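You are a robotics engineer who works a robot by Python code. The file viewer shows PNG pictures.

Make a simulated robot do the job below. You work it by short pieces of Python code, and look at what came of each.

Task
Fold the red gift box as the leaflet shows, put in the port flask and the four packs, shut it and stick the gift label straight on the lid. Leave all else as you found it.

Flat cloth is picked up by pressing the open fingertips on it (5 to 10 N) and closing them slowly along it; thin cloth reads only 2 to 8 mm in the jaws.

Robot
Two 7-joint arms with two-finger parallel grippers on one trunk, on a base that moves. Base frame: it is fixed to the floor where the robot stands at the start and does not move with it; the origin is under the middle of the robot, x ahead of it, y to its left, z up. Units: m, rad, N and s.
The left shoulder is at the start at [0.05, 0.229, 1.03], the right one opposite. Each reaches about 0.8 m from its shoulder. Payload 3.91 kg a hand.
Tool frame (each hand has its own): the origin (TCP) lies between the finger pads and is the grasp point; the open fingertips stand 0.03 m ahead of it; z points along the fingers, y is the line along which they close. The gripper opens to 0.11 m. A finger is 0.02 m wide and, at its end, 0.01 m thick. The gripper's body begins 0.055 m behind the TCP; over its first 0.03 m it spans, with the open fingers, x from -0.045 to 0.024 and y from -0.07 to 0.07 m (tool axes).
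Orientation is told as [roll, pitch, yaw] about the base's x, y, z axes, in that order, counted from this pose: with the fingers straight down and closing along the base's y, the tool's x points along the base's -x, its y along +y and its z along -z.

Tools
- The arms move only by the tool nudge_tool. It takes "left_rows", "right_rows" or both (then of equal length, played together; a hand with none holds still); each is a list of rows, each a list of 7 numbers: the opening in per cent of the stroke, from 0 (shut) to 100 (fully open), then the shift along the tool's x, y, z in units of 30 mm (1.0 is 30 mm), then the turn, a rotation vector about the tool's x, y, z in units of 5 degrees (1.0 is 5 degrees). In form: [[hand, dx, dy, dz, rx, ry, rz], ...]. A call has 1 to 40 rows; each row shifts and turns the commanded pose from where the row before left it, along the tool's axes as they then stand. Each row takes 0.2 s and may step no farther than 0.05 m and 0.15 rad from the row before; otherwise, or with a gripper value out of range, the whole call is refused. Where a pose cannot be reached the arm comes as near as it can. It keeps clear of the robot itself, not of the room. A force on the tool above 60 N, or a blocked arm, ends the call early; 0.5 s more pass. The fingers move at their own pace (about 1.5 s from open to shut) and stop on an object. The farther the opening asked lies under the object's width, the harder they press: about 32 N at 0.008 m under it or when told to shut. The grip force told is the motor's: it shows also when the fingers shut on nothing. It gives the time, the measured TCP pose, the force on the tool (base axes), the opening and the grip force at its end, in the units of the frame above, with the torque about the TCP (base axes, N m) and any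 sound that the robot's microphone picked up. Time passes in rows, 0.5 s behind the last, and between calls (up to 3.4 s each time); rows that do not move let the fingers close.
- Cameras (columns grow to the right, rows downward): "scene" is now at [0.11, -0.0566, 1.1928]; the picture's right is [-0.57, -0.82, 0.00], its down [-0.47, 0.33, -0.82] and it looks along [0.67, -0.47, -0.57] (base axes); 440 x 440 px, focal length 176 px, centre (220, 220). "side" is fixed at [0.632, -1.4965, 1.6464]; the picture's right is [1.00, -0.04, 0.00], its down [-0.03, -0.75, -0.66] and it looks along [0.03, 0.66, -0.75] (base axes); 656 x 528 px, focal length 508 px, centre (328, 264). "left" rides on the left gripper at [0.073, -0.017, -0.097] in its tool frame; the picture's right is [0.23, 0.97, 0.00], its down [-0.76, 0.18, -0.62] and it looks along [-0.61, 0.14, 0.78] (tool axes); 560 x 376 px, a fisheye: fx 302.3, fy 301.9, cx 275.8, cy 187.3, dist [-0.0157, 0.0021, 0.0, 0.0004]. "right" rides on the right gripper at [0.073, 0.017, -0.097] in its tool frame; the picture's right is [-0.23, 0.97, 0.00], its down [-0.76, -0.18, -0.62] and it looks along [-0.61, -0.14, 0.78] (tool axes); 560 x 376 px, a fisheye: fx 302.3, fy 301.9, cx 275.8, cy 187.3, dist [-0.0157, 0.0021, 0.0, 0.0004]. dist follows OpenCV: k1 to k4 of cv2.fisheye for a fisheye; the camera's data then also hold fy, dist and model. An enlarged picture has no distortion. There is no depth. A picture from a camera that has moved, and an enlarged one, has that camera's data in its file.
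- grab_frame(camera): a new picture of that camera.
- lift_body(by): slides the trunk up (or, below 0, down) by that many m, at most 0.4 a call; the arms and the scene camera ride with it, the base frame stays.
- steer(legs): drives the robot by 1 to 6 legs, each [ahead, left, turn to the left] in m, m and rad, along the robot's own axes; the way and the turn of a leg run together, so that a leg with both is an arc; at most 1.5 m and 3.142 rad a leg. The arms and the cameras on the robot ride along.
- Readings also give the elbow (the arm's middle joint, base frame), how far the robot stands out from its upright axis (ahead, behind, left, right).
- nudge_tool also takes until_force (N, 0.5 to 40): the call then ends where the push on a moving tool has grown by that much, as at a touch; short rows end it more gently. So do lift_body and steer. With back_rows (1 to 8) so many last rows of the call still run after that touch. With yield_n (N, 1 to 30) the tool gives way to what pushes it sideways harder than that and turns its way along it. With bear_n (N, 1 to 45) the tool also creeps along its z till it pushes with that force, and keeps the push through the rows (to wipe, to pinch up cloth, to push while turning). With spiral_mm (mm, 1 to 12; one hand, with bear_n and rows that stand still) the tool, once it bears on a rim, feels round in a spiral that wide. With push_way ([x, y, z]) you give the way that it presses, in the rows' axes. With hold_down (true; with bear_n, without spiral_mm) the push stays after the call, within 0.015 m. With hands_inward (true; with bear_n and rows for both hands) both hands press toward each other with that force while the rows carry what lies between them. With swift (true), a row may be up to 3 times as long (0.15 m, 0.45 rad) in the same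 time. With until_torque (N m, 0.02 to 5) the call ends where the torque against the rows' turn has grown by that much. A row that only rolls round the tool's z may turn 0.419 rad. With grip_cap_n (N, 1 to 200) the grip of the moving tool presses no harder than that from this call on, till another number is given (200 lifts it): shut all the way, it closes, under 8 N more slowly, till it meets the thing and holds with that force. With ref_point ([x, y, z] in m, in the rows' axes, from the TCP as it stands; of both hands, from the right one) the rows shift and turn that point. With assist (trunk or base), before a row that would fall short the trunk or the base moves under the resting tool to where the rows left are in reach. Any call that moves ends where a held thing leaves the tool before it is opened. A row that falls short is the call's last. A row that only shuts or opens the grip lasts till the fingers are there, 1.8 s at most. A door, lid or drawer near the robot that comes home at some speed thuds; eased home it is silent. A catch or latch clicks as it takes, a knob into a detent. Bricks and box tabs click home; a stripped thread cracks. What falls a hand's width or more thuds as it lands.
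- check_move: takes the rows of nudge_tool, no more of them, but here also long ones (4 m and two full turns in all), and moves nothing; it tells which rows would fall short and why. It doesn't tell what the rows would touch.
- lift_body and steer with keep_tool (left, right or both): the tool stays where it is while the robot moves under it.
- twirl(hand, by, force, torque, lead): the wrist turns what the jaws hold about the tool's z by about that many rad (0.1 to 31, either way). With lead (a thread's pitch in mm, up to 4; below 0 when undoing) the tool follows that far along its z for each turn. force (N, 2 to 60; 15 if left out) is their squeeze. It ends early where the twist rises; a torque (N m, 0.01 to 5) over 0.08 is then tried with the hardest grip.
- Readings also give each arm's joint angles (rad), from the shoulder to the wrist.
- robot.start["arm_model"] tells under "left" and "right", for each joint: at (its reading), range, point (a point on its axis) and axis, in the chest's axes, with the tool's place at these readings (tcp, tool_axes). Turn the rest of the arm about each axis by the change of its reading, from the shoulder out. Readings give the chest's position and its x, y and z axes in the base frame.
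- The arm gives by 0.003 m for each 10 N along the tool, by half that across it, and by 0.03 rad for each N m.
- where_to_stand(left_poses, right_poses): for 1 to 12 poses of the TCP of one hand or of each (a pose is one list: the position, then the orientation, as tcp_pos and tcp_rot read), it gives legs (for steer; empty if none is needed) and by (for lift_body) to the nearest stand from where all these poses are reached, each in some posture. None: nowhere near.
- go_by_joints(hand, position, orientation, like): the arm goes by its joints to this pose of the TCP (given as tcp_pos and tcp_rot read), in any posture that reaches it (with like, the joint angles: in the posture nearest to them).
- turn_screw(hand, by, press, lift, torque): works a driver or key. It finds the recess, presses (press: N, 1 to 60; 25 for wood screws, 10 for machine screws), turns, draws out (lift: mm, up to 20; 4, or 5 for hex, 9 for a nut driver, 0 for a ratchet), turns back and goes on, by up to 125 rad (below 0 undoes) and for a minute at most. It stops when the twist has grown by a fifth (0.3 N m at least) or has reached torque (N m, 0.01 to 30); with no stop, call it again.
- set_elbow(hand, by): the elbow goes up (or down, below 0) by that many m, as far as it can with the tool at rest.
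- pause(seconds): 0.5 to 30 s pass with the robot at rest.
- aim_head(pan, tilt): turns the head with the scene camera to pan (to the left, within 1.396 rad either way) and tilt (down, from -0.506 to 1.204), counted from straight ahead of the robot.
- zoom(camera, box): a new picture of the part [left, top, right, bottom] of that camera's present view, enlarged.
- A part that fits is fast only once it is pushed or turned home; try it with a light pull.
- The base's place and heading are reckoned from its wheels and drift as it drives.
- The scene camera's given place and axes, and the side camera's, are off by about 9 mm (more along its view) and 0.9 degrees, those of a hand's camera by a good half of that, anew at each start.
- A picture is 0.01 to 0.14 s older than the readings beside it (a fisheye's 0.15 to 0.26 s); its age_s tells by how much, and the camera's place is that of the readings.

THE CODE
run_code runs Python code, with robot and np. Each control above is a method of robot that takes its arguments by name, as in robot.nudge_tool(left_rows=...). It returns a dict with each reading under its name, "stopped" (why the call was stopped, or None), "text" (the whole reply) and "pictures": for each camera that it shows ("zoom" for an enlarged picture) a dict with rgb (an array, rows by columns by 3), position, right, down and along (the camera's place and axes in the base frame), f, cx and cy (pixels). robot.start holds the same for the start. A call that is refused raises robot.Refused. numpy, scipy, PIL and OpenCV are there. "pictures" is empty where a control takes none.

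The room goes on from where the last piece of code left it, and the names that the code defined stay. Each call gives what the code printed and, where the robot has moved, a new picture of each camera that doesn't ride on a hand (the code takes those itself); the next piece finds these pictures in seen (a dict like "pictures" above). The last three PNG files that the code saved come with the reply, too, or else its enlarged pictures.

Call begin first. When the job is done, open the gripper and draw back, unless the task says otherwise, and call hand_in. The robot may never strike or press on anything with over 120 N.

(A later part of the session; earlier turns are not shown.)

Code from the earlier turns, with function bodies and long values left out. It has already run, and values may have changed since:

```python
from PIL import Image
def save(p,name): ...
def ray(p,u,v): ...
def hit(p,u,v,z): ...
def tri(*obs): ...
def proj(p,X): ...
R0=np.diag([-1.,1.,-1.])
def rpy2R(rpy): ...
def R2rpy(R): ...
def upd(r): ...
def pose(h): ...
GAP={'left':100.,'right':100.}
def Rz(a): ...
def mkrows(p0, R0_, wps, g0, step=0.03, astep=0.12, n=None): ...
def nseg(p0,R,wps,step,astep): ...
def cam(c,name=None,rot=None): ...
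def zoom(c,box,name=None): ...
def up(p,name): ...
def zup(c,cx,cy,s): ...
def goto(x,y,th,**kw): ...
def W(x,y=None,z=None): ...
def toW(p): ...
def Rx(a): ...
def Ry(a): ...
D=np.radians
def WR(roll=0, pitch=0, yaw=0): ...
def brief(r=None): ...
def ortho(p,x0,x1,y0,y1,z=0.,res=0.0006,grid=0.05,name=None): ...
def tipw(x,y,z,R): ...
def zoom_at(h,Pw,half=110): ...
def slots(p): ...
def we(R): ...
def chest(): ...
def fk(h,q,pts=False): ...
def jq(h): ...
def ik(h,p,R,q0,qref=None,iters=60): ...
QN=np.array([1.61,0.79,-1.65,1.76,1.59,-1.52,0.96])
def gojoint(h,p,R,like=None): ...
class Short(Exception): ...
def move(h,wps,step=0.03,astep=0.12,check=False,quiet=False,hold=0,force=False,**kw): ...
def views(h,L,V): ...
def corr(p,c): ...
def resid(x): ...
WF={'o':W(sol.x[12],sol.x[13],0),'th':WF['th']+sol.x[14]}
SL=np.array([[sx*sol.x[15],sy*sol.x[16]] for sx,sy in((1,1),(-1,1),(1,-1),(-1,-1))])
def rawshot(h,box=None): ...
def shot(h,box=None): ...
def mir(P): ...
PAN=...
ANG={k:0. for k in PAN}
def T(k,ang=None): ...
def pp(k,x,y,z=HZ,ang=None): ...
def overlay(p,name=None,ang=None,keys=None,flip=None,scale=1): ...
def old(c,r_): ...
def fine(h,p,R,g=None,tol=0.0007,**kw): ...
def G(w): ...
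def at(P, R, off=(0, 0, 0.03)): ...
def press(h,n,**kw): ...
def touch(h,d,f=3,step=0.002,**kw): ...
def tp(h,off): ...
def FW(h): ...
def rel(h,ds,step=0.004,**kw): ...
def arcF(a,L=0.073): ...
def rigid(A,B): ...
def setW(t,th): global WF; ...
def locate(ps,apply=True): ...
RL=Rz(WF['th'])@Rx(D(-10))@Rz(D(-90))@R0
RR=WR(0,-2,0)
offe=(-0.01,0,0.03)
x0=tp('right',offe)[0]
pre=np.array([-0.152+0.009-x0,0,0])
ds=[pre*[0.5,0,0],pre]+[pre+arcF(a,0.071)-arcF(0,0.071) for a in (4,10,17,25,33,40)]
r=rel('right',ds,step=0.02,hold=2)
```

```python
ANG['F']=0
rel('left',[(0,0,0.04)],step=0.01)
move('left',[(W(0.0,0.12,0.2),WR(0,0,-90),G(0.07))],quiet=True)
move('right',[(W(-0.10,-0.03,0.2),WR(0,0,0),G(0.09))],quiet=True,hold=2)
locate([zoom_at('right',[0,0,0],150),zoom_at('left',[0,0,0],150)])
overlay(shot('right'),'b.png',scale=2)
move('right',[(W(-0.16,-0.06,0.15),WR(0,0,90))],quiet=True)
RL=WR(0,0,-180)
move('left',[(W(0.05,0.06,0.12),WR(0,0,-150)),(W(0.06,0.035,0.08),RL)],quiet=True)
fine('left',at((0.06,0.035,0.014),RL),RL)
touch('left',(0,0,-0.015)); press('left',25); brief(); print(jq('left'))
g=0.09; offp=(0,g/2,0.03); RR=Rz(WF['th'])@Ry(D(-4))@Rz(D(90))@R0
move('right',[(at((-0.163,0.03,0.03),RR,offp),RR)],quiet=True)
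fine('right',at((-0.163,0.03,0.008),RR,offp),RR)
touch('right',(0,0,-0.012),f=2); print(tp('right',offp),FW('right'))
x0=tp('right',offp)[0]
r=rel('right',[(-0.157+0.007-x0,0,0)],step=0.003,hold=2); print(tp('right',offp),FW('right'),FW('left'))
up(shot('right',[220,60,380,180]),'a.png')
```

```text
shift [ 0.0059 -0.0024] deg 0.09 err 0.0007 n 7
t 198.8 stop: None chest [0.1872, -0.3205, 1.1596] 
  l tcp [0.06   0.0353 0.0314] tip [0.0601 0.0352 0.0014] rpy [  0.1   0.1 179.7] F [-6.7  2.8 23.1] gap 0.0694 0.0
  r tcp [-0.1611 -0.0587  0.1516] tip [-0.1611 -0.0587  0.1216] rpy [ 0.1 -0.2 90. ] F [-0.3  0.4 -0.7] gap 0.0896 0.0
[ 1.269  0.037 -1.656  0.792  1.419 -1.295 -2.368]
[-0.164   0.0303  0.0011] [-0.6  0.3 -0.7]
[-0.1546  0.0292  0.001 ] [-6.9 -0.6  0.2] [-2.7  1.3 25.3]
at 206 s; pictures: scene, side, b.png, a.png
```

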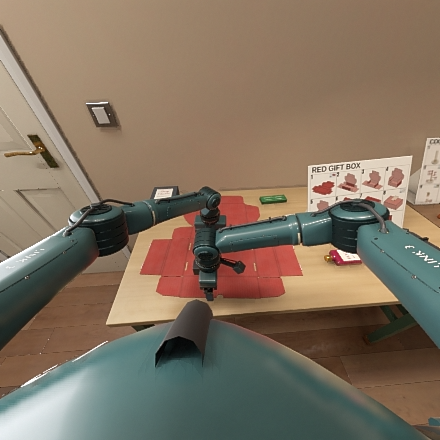

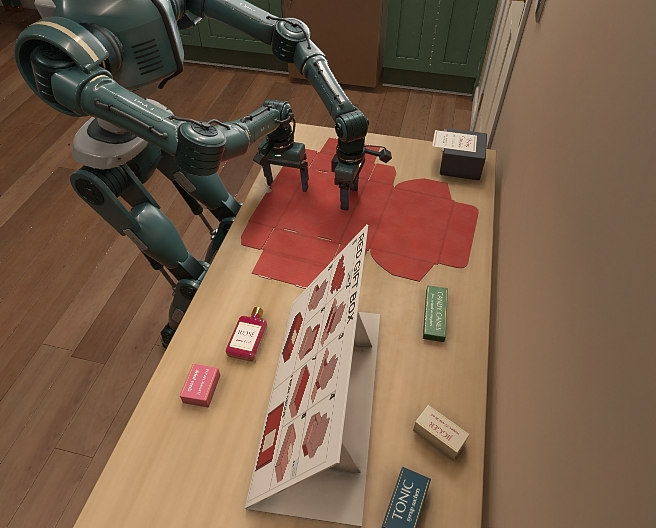

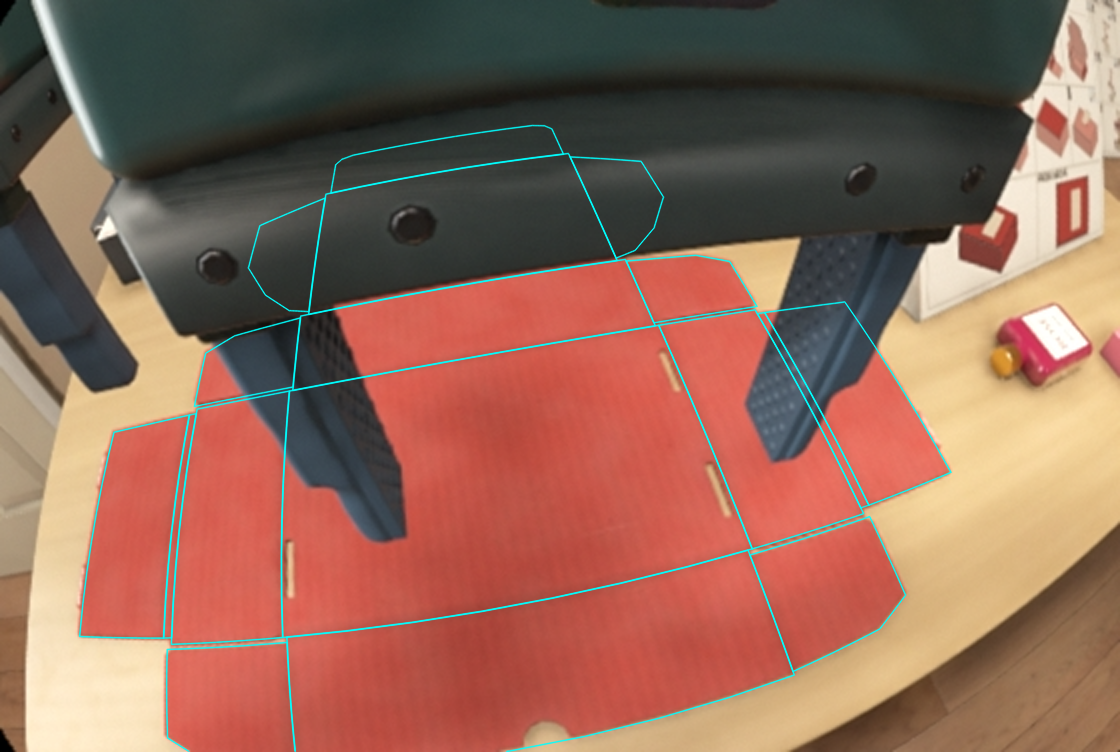

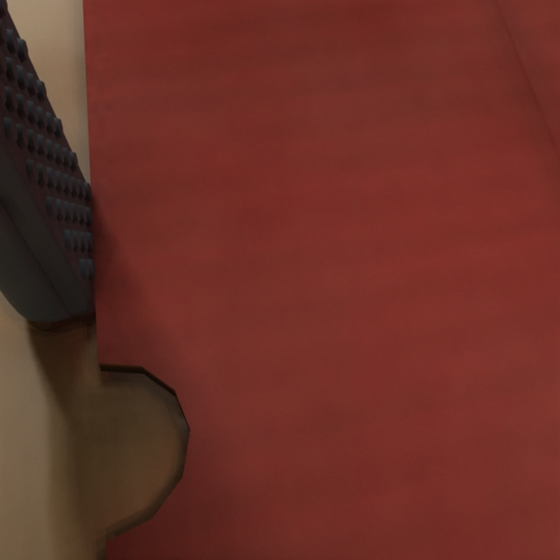

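```python
ds=[np.array([0.003,0,0])+arcF(a,0.072)-arcF(0,0.072) for a in (0,3,7,11,14)]
r=rel('right',ds,step=0.02); print(r['stopped'],tp('right',offp),FW('right'),FW('left'))
up(shot('right',[220,60,380,180]),'a.png')
```

```text
None [-0.1502  0.03    0.0166] [-8.8 -0.7 -1.9] [ 3.8  0.6 23.9]
at 207 s; pictures: scene, side, a.png
```

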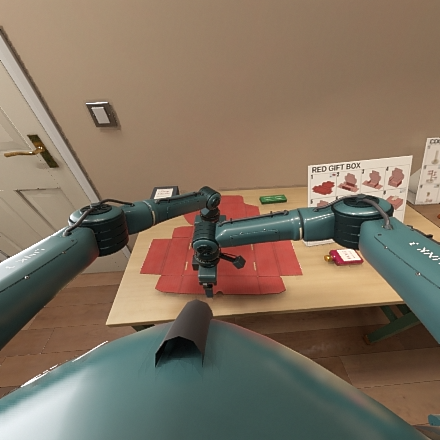

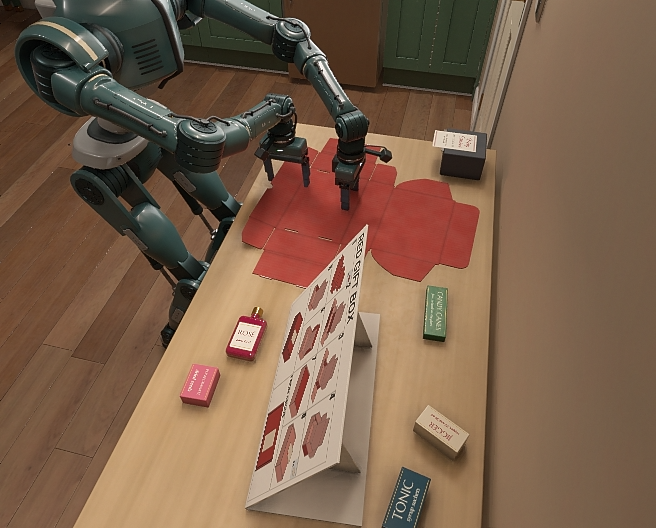

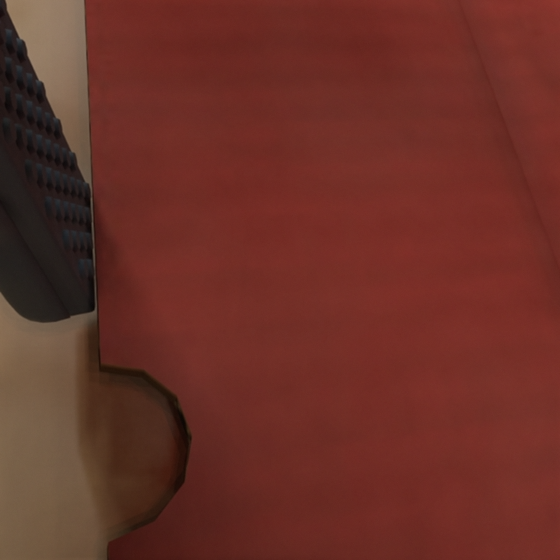

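```python
ds=[arcF(a,0.072)-arcF(14,0.072)+np.array([-0.004,0,-0.002])*(a-14)/36 for a in (20,27,35,42,50)]
r=rel('right',ds,step=0.02,hold=3); print(r['stopped'],tp('right',offp),FW('right'),FW('left'))
ANG['F']=50
overlay(shot('right'),'a.png',scale=2,keys=['F','base']);
overlay(shot('side',[225,120,385,280]),'b.png');
```

```text
None [-0.1293  0.0296  0.0547] [-6.8  0.4  0. ] [ 3.2  1.5 23.8]
at 209 s; pictures: scene, side, a.png, b.png
```

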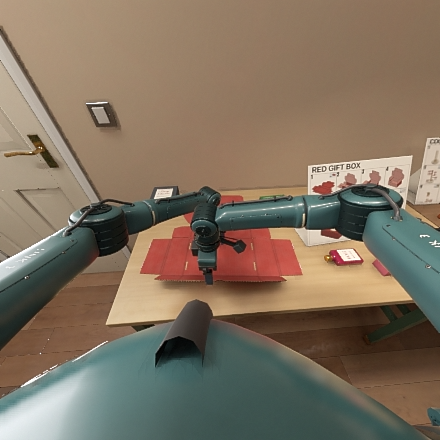

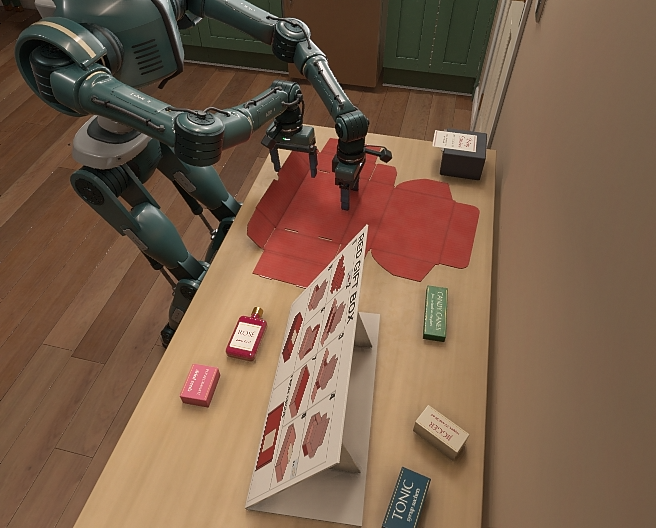

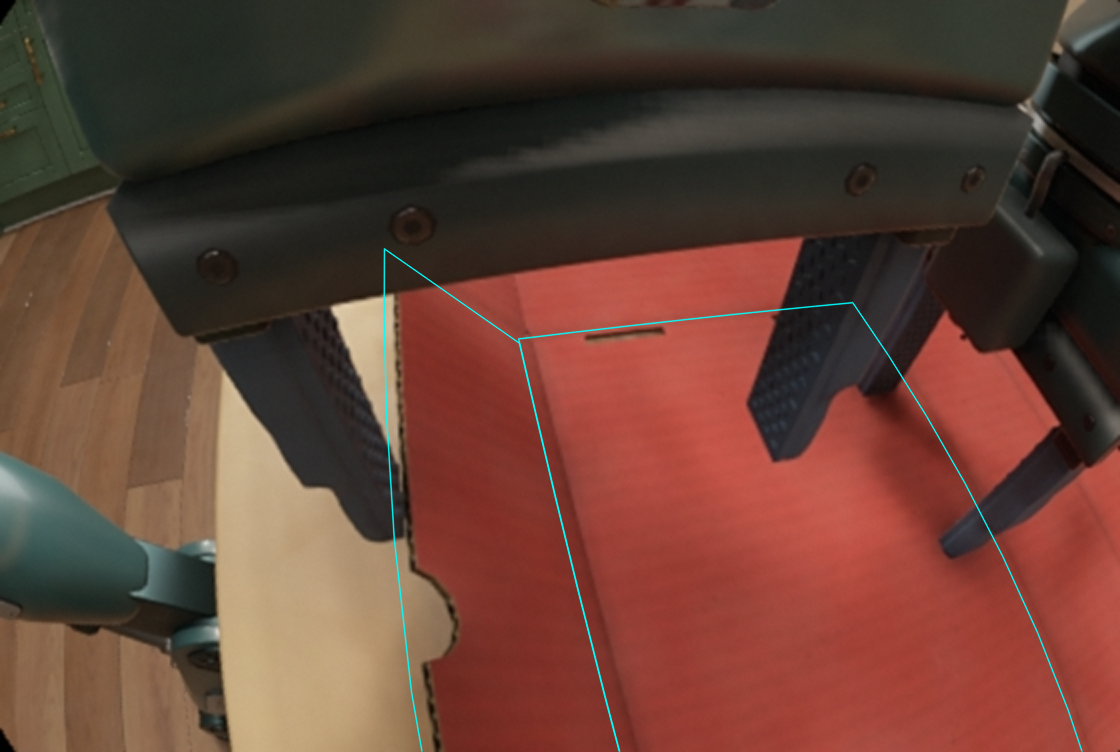

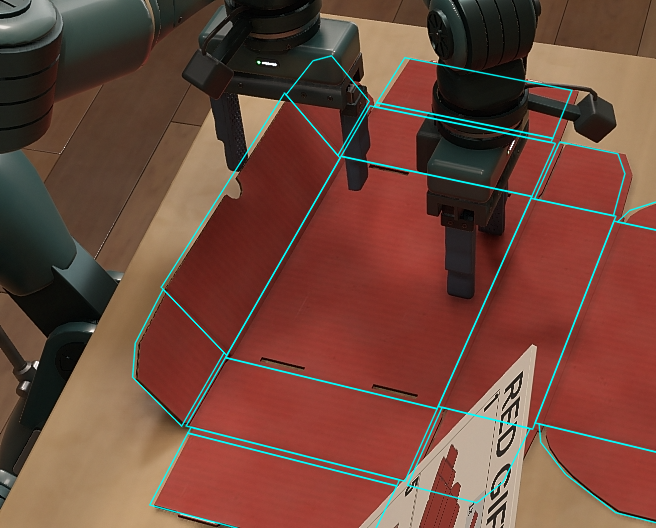

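```python
r=rel('right',[(-0.010,0,-0.002),(-0.025,0,-0.010),(-0.04,0,-0.01)],step=0.006,hold=3); print(r['stopped'],tp('right',offp),FW('right'),FW('left'))
ANG['F']=25
overlay(shot('right'),'a.png',scale=2,keys=['F','base']);
overlay(shot('side',[225,120,385,280]),'b.png');
```

```text
None [-0.1638  0.0292  0.0429] [ 0.3  0.1 -0.2] [ 2.2  1.4 24.5]
at 211 s; pictures: scene, side, a.png, b.png
```

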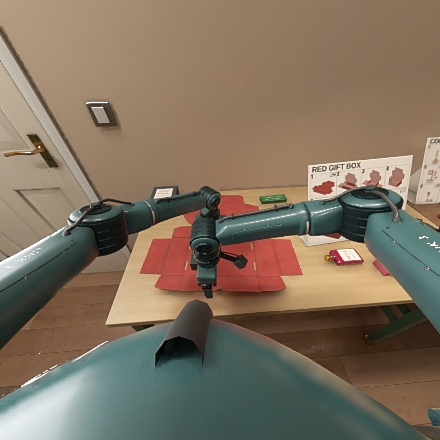

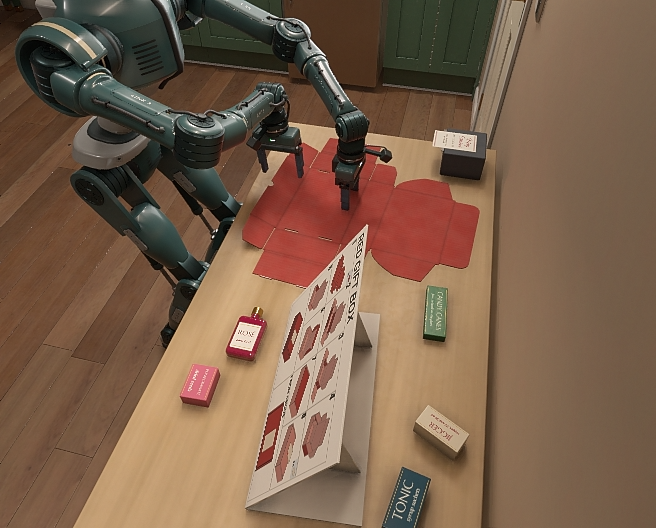

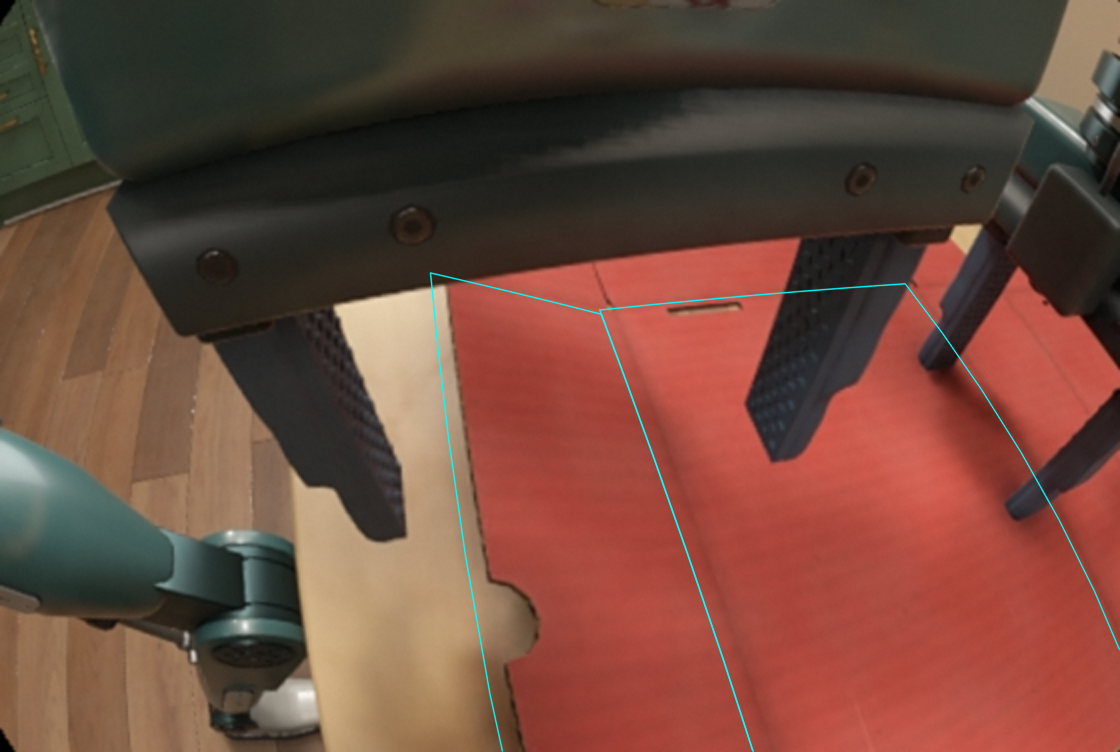

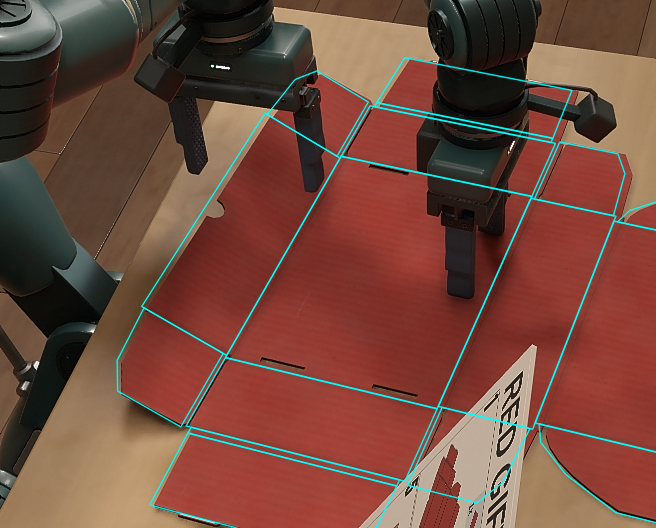

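```python
rel('right',[(0,0,0.06)],step=0.03)
move('right',[(W(-0.19,0.0,0.12),WR(0,-30,0),G(0.07))],quiet=True)
rel('left',[(0,0,0.03)],step=0.01)
move('left',[(W(0.02,0.0,0.14),WR(0,0,180))],quiet=True,hold=2)
locate([zoom_at('right',[0,0,0],250),zoom_at('left',[0,0,0],250),shot('scene',[170,220,280,320])])
RL=WR(0,0,180)
fine('left',at((0.005,0.0,0.012),RL),RL)
touch('left',(0,0,-0.015)); press('left',25); brief()
RR=WR(0,-30,0); offe=(-0.01,0,0.03)
def polF(a,r): # point on the outer face of the front wall
    return pp('F',-0.084-r,0,0.0,ang={**ANG,'F':a})
fine('right',at((-0.16,0,0.017),RR,offe),RR); brief()
overlay(shot('side',[225,120,385,280]),'b.png');
```

```text
shift [0.0037 0.0006] deg 0.15 err 0.001 n 7
t 223.5 stop: None chest [0.1886, -0.3191, 1.1604] 
  l tcp [ 0.0051 -0.0003  0.033 ] tip [ 0.0051 -0.0003  0.003 ] rpy [  0.   -0.1 179.7] F [-3.6  3.9 24. ] gap 0.0699 0.1
  r tcp [-0.1962 -0.      0.1193] tip [-0.1811 -0.0001  0.0933] rpy [ -0.1 -30.1  -0.2] F [ 0.6 -0.6 -0.2] gap 0.0699 0.0
t 226.5 stop: None chest [0.1887, -0.3192, 1.1603] 
  l tcp [ 0.0051 -0.0003  0.033 ] tip [ 0.0051 -0.0003  0.003 ] rpy [  0.   -0.1 179.7] F [-2.9  4.6 23.6] gap 0.0699 0.1
  r tcp [-0.1858  0.0026  0.0373] tip [-0.1707  0.0025  0.0114] rpy [ -0.1 -30.2  -0. ] F [0.2 0.3 0.3] gap 0.0699 0.1
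at 226 s; pictures: scene, side, b.png
```

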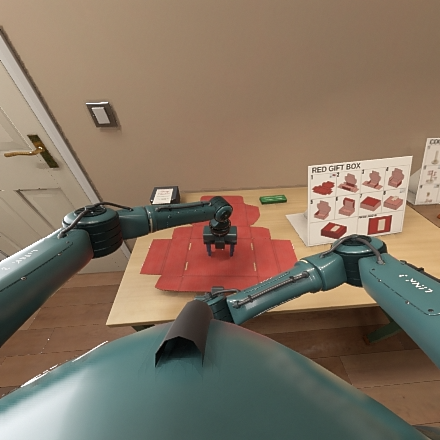

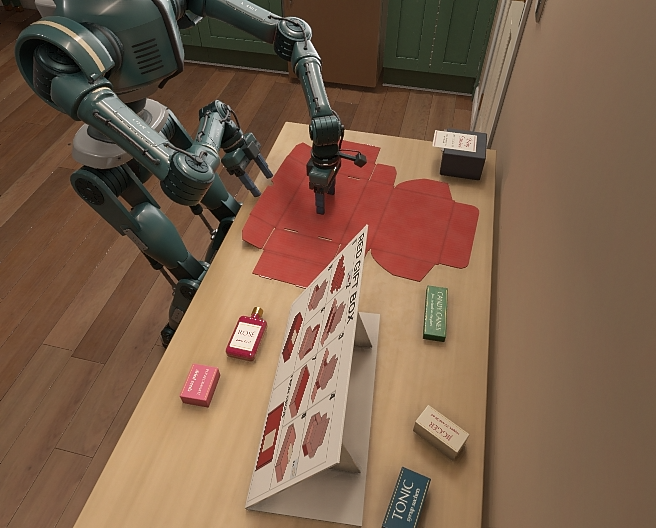

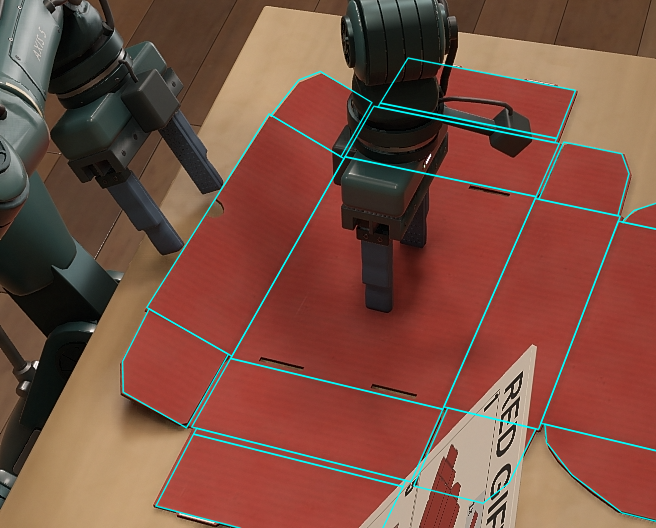

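```python
wp=[(at(polF(a,0.058)+[0.003,0,0],RR,offe),RR) for a in (16,25,35,45,55,65,75,85,92)]
r=move('right',wp,step=0.008,hold=3)
print(tp('right',offe))
ANG['F']=90
overlay(shot('side',[225,120,385,280]),'b.png');
```

```text
t 230.9 stop: None chest [0.1884, -0.3192, 1.16] 
  l tcp [ 0.0055 -0.0009  0.0328] tip [ 0.0055 -0.0009  0.0028] rpy [  0.    0.  179.7] F [-1.4  2.7 24.5] gap 0.0697 0.2
  r tcp [-0.103  -0.0011  0.0818] tip [-0.0881 -0.001   0.0558] rpy [  0.1 -29.9   0.1] F [-4.5  0.7 -0.1] gap 0.0699 0.1
[-0.0794 -0.001   0.0608]
at 231 s; pictures: scene, side, b.png
```

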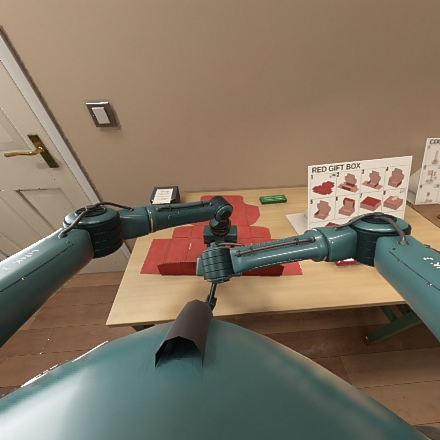

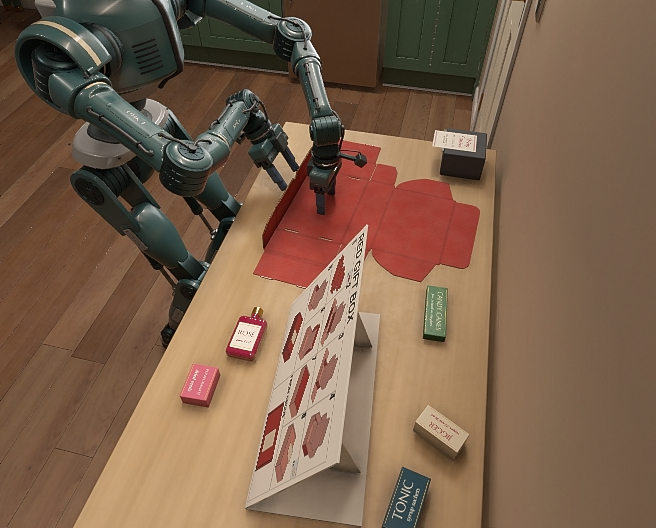

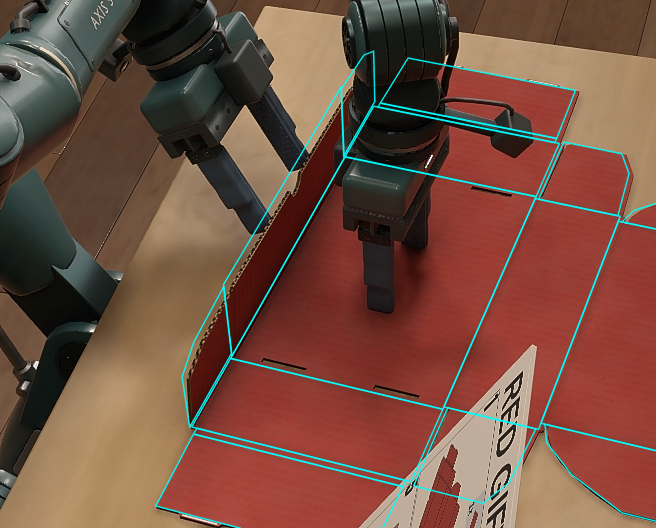

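```python
wp=[(at(polF(a,0.059)+[0.003,0,0],RR,offe),RR) for a in (100,107,114)]
r=move('right',wp,step=0.008,hold=3)
t=tp('right',offe); print(t, np.degrees(np.arctan2(t[2]-0.0015,-(t[0]+0.084))))
ANG['F']=116
a=overlay(shot('side',[225,120,385,280]),keys=['F','eFR','base'])
wp=[(at(polF(a,0.06),RR,offe),RR) for a in (105,95,80,70)]
r=move('right',wp,step=0.008,hold=3)
ANG['F']=90
b=overlay(shot('side',[225,120,385,280]),keys=['F','eFR','base'])
Image.fromarray(np.hstack([a,b])).save('a.png')
```

```text
t 232.2 stop: None chest [0.1884, -0.3192, 1.16] 
  l tcp [ 0.0055 -0.001   0.0328] tip [ 0.0055 -0.001   0.0028] rpy [  0.    0.  179.7] F [-0.6  2.3 25. ] gap 0.0697 0.1
  r tcp [-0.0818 -0.0008  0.0783] tip [-0.0669 -0.0007  0.0522] rpy [  0.2 -29.7  -0.1] F [-4.3  0.4 -0.2] gap 0.0699 0.1
[-0.0582 -0.0007  0.0572] 114.8327003841527
t 234.5 stop: None chest [0.1887, -0.3193, 1.1603] 
  l tcp [ 0.0055 -0.001   0.0328] tip [ 0.0055 -0.001   0.0028] rpy [  0.    0.  179.7] F [-1.5  2.6 25.2] gap 0.0697 0.1
  r tcp [-0.128   0.0009  0.0763] tip [-0.1128  0.0009  0.0504] rpy [  0.1 -30.4  -0.2] F [-0.  -0.4  0. ] gap 0.0699 0.1
at 235 s; pictures: scene, side, a.png
```

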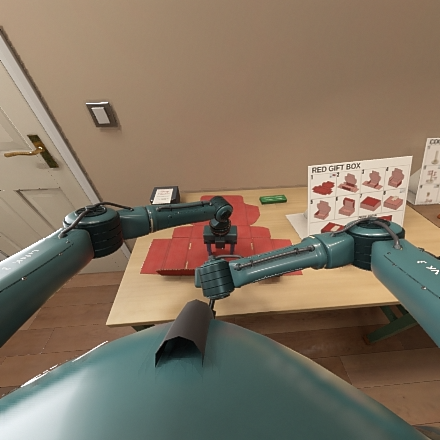

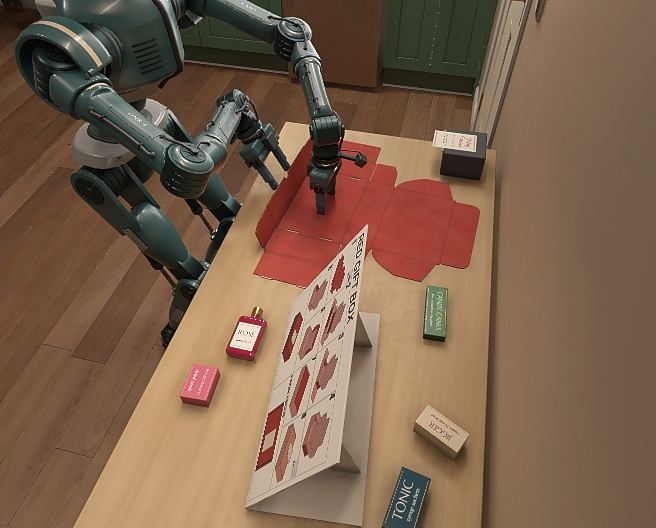

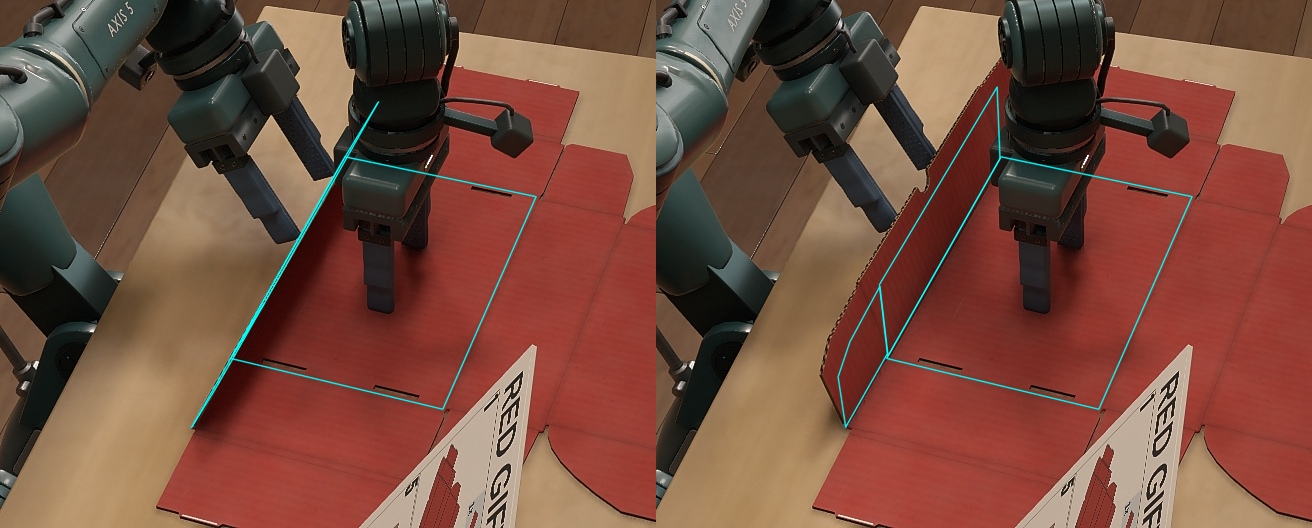

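```python
RR=WR(0,-36,0)
wp=[(at(polF(a,0.059)+[0.003,0,0],RR,offe),RR) for a in (80,95,105,115,123,130)]
r=move('right',wp,step=0.008,hold=3)
t=tp('right',offe); print(t, np.degrees(np.arctan2(t[2]-0.0015,-(t[0]+0.084))))
wp=[(at(polF(a,0.06),RR,offe),RR) for a in (120,105,90,75,60)]
r=move('right',wp,step=0.008,hold=3)
ANG['F']=90
pa=shot('side',[225,120,385,280]); a=overlay(pa,keys=['F','eFR','base'])
upd(robot.pause(seconds=8))
pb=shot('side',[225,120,385,280]); b=overlay(pb,keys=['F','eFR','base'])
Image.fromarray(np.hstack([a,b])).save('a.png')
```

```text
t 237.4 stop: None chest [0.1883, -0.3192, 1.1599] 
  l tcp [ 0.0055 -0.001   0.0328] tip [ 0.0055 -0.001   0.0028] rpy [  0.    0.1 179.6] F [-1.1  3.2 24.2] gap 0.0697 0.0
  r tcp [-0.072   0.0002  0.0667] tip [-0.0545 -0.      0.0423] rpy [ -0.6 -35.7   0.3] F [-4.4 -1.3  1.4] gap 0.0699 0.0
[-0.0463  0.      0.0482] 128.89552155784241
t 240.1 stop: None chest [0.1887, -0.3193, 1.1603] 
  l tcp [ 0.0055 -0.001   0.0328] tip [ 0.0055 -0.001   0.0028] rpy [  0.    0.  179.6] F [-0.9  3.3 25.4] gap 0.0697 0.1
  r tcp [-0.1384 -0.0001  0.0688] tip [-0.1206  0.      0.0447] rpy [  0.1 -36.4   0.2] F [ 0.6 -0.1 -0.2] gap 0.0699 0.1
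at 248 s; pictures: scene, side, a.png
```

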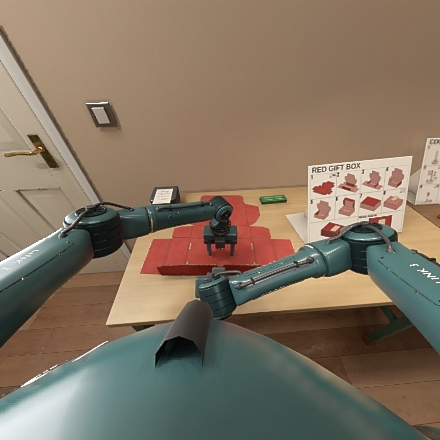

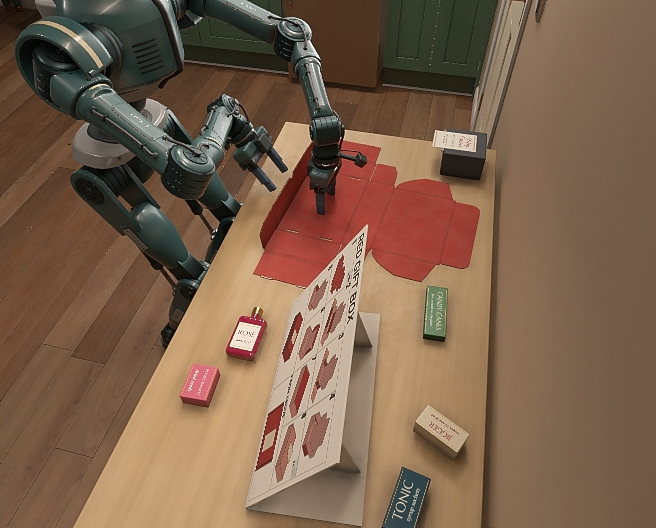

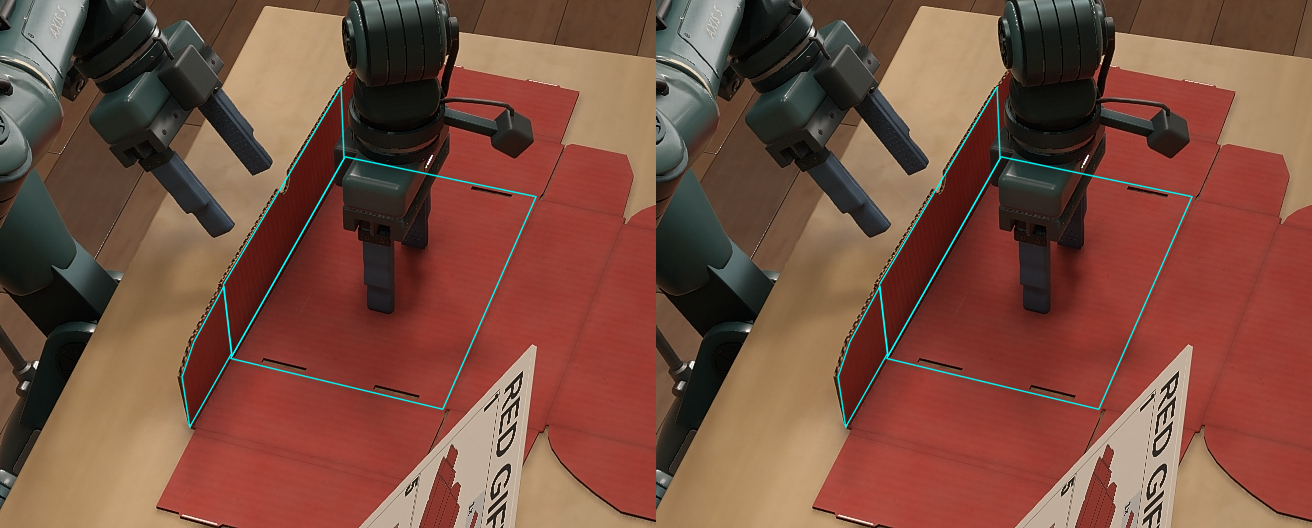

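```python
ANG['F']=89
move('right',[(W(-0.17,-0.03,0.16),WR(0,-20,0)),(W(-0.14,-0.22,0.25),WR(0,0,0))],quiet=True)
def drag(h,d,n=8,step=0.008,dth=0):
    p,R=pose(h); rows,g=mkrows(p,R,[(p+Rz(WF['th'])@np.array(d,float),Rz(D(dth))@R)],GAP[h],step,0.03)
    rows=[[g,0,0,0,0,0,0]]*2+rows+[[g,0,0,0,0,0,0]]*2
    print(robot.check_move(**{h+'_rows':rows})['text'])
    r=upd(robot.nudge_tool(**{h+'_rows':rows},bear_n=n)); brief(r); return r
rel('left',[(0,0,0.02)],step=0.01)
RL=WR(0,0,180)
move('left',[(at((0.05,0,0.02),RL),RL,100)],hold=2,quiet=True)
touch('left',(0,0,-0.022))
p0=pose('left')[0]
drag('left',(-0.14,0.0,0),n=8)
d=toW(pose('left')[0])-toW(p0); print(d)
rel('left',[(0,0,0.03),(0,0,0.12)],step=0.02,hold=2)
setW(d[:2],0)
overlay(shot('side',[200,100,480,320]),'b.png'); overlay(shot('left'),'a.png',scale=2);
```

```text
every row is in reach
t 260.1 stop: None chest [0.1901, -0.321, 1.1649] 
  l tcp [-0.0881 -0.0002  0.033 ] tip [-0.0877 -0.0003  0.003 ] rpy [   0.1    0.7 -179.9] F [2.9 0.6 7.2] gap 0.1099 0.1
  r tcp [-0.1412 -0.2175  0.2516] tip [-0.1412 -0.2174  0.2216] rpy [ 0.1  0.  -0.1] F [-0.5 -0.2 -0.2] gap 0.0699 0.0
[-0.1368  0.0005  0.0002]
at 262 s; pictures: scene, side, b.png, a.png
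```

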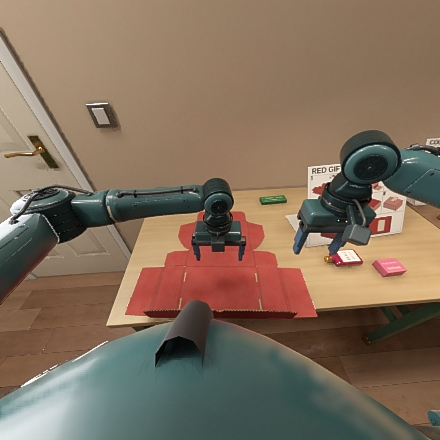

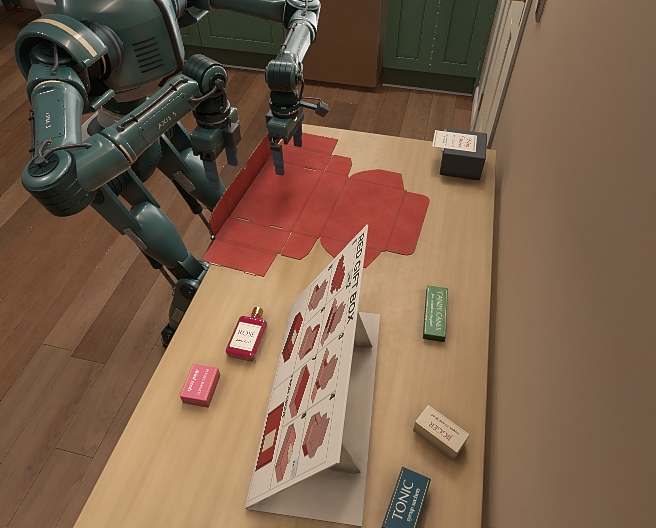

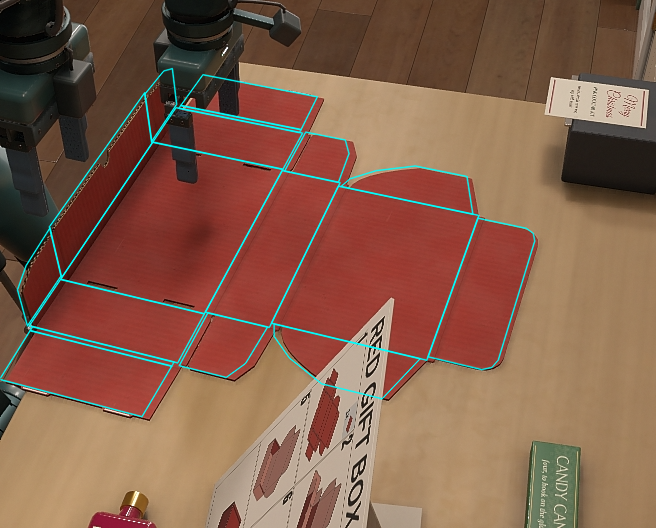

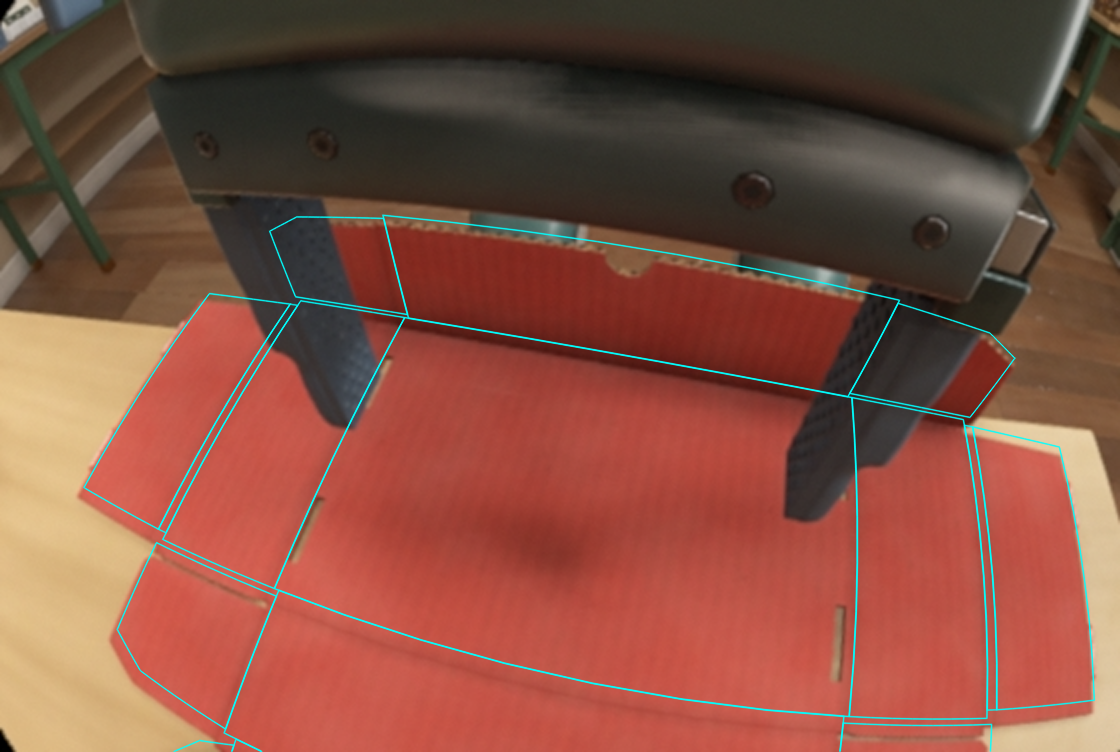

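```python
move('left',[(W(0.03,0.05,0.2),WR(0,0,-130)),(W(0.0,0.13,0.2),WR(0,10,-90))],quiet=True,hold=2)
locate([zoom_at('left',[0,0,0],150),zoom_at('right',[0,0,0],200)])
print(toW(chest()[0]))
g=0.09; offp=(0,g/2,0.03)
def RLift(yaw,tilt): return Rz(WF['th'])@Rz(D(yaw))@Ry(D(tilt))@Rz(D(-90))@R0
RLf=RLift(19,4); print(RLf)
for dx,dz in((0,0),(0.05,0),(0.05,-0.08),(0.08,-0.08),(0.1,-0.08)):
    q,e,a=ik('left',at((0.313-dx,0.135,-dz),RLf,offp),RLf,QN); print(dx,dz,q.round(2),round(e,4),round(a,3))
```

```text
shift [ 0.0085 -0.003 ] deg 0.12 err 0.0024 n 6
[-0.3747  0.0025  0.4094]
[[ 0.0332  0.997  -0.0697]
 [ 0.9994 -0.0331  0.0023]
 [ 0.     -0.0698 -0.9976]]
0 0 [ 1.25  0.   -1.48  0.35  1.41 -1.32 -0.89] 0.0348 0.034
0.05 0 [ 1.2   0.06 -1.36  0.5   1.28 -1.38 -0.81] 0.0 0.0
0.05 -0.08 [ 1.35  0.18 -1.48  0.76  1.43 -1.49 -0.67] 0.0 0.0
0.08 -0.08 [ 1.35  0.3  -1.53  1.02  1.47 -1.48 -0.53] 0.0 0.0
0.1 -0.08 [ 1.36  0.36 -1.56  1.15  1.47 -1.46 -0.45] 0.0 0.0
at 265 s; pictures: scene, side, 428_zoom.png, 430_zoom.png
```

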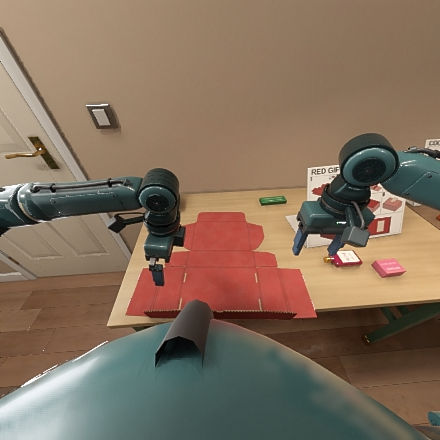

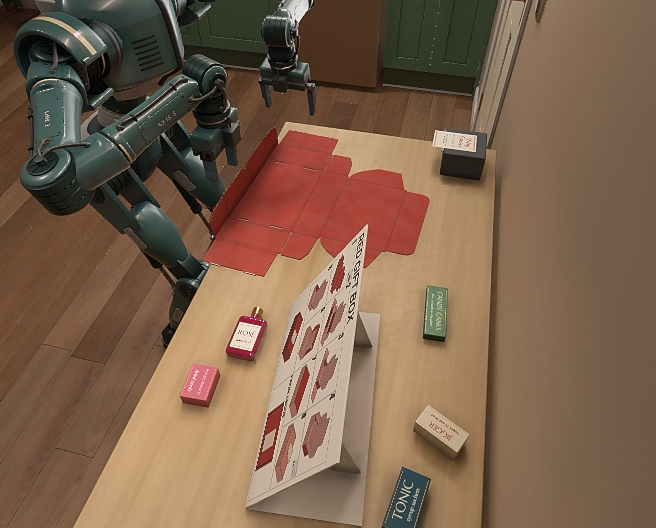

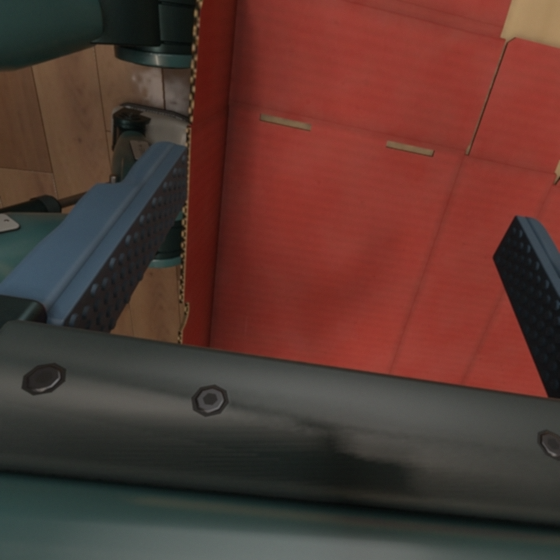

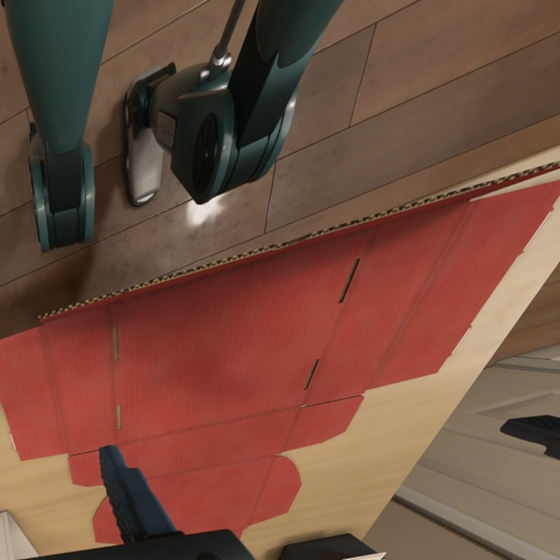

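```python
r=upd(robot.steer(legs=[[0.07,0,0]])); brief()
r=upd(robot.lift_body(by=-0.05)); brief()
move('right',[(W(-0.0,-0.16,0.2),WR(0,10,90))],quiet=True,hold=2)
move('left',[(W(0.02,0.16,0.2),WR(0,10,-90))],quiet=True,hold=2)
locate([zoom_at('left',[0,0,0],150),zoom_at('right',[0,0,0],150)])
move('left',[(W(0.2,0.16,0.16),WR(0,10,-90))],quiet=True,hold=2)
p=zoom_at('left',[0.26,0.1,0],130); ortho(p,0.12,0.42,-0.05,0.25,z=0.003,res=0.0004,grid=0.02,name='a.png');
```

```text
t 266.6 stop: None chest [0.2564, -0.3446, 1.1689] 
  l tcp [0.0633 0.1323 0.2004] tip [0.0634 0.1376 0.1709] rpy [  0.1  10.1 -90.2] F [ 0.4 -0.6  0.2] gap 0.1099 0.0
  r tcp [ 0.0582 -0.2142  0.2523] tip [ 0.0582 -0.2141  0.2223] rpy [ 0.1  0.1 -0.4] F [0.2 0.9 0.7] gap 0.0699 0.0
t 267.9 stop: None chest [0.257, -0.3458, 1.1202] 
  l tcp [0.063  0.1325 0.1506] tip [0.0631 0.1378 0.1211] rpy [  0.1  10.1 -90.2] F [0.6 0.2 0.2] gap 0.1099 0.1
  r tcp [ 0.058  -0.2151  0.2026] tip [ 0.058  -0.2151  0.1726] rpy [ 0.1  0.1 -0.4] F [-0.2  0.3  0.1] gap 0.0699 0.0
shift [0.0003 0.0012] deg 0.02 err 0.0013 n 3
at 275 s; pictures: scene, side, a.png
```

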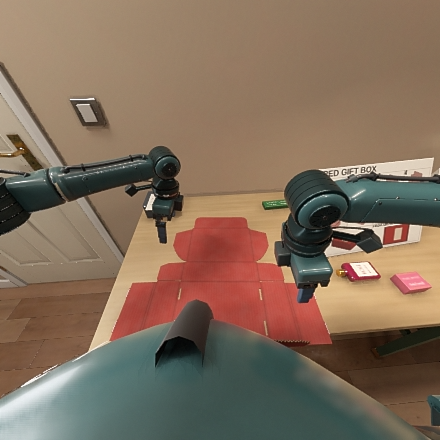

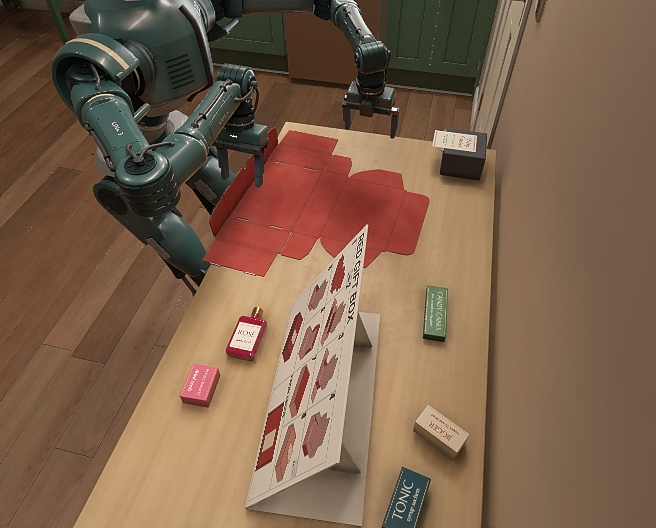

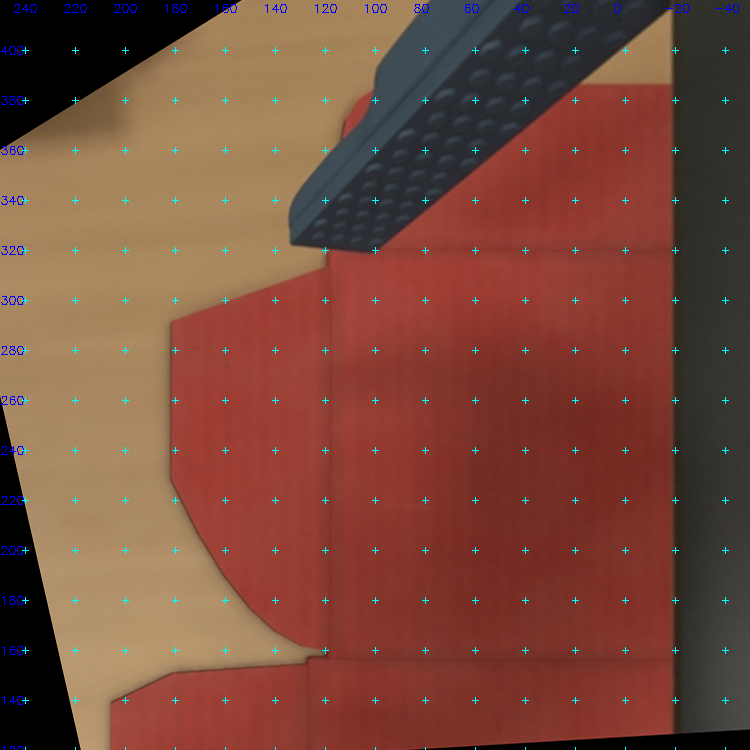

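```python
PAN['lid']=('B',(.156,0),(0,-1),[(.156,-.118),(.320,-.118),(.320,.118),(.156,.118)])
PAN['tuck']=('lid',(.320,0),(0,-1),[(.320,-.113),(.372,-.113),(.383,-.107),(.387,-.095),(.387,.095),(.383,.107),(.372,.113),(.320,.113)])
for s,n in((1,'L'),(-1,'R')):
    m=(lambda P:P) if s==1 else mir
    PAN['D'+n]=('lid',(0,s*.118),(s,0),m([(.160,.118),(.162,.129),(.168,.140),(.19,.160),(.229,.182),(.291,.182),(.313,.118)]))
RH=WR(0,-8,0)
move('right',[(W(0.0,-0.05,0.16),WR(0,0,40),G(0.1)),(W(0.03,0.055,0.14),RH)],quiet=True)
fine('right',at((0.035,0.058,0.014),RH),RH)
touch('right',(0,0,-0.015)); press('right',25); brief()
g=0.05; offp=(0,g/2,0.03); RLf=RLift(19,4.5)
nrm=np.array([np.cos(D(19)),np.sin(D(19)),0]); E=np.array([0.3074,0.135,0])
move('left',[(at(E+nrm*0.007+[0,0,0.04],RLf,offp),RLf,G(g))],quiet=True,hold=3)
fine('left',at(E+nrm*0.007+[0,0,0.008],RLf,offp),RLf)
touch('left',(0,0,-0.012),f=2); print(tp('left',offp),FW('left'))
d=(E-tp('left',offp))@nrm; print(d)
r=rel('left',[nrm*(d-0.005)],step=0.003,hold=2); print(tp('left',offp),FW('left'),FW('right'))
up(shot('left',[180,40,380,200]),'a.png')
```

```text
t 283.0 stop: None chest [0.2561, -0.346, 1.128] 
  l tcp [0.1991 0.1608 0.1585] tip [0.1992 0.166  0.129 ] rpy [  0.2  10.  -89.9] F [-0.4  0.9  0.5] gap 0.1099 0.2
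  r tcp [0.0305 0.0578 0.0334] tip [0.0347 0.0578 0.0037] rpy [ 0.1 -8.1 -0.1] F [-3.8 -4.2 23.5] gap 0.0995 0.0
[0.3155 0.1354 0.002 ] [0.5 0.5 0.9]
-0.007801348800412683
[0.3073 0.1345 0.0029] [11.1  5.2 -0.7] [-3.7 -7.2 23.8]
at 290 s; pictures: scene, side, a.png
```

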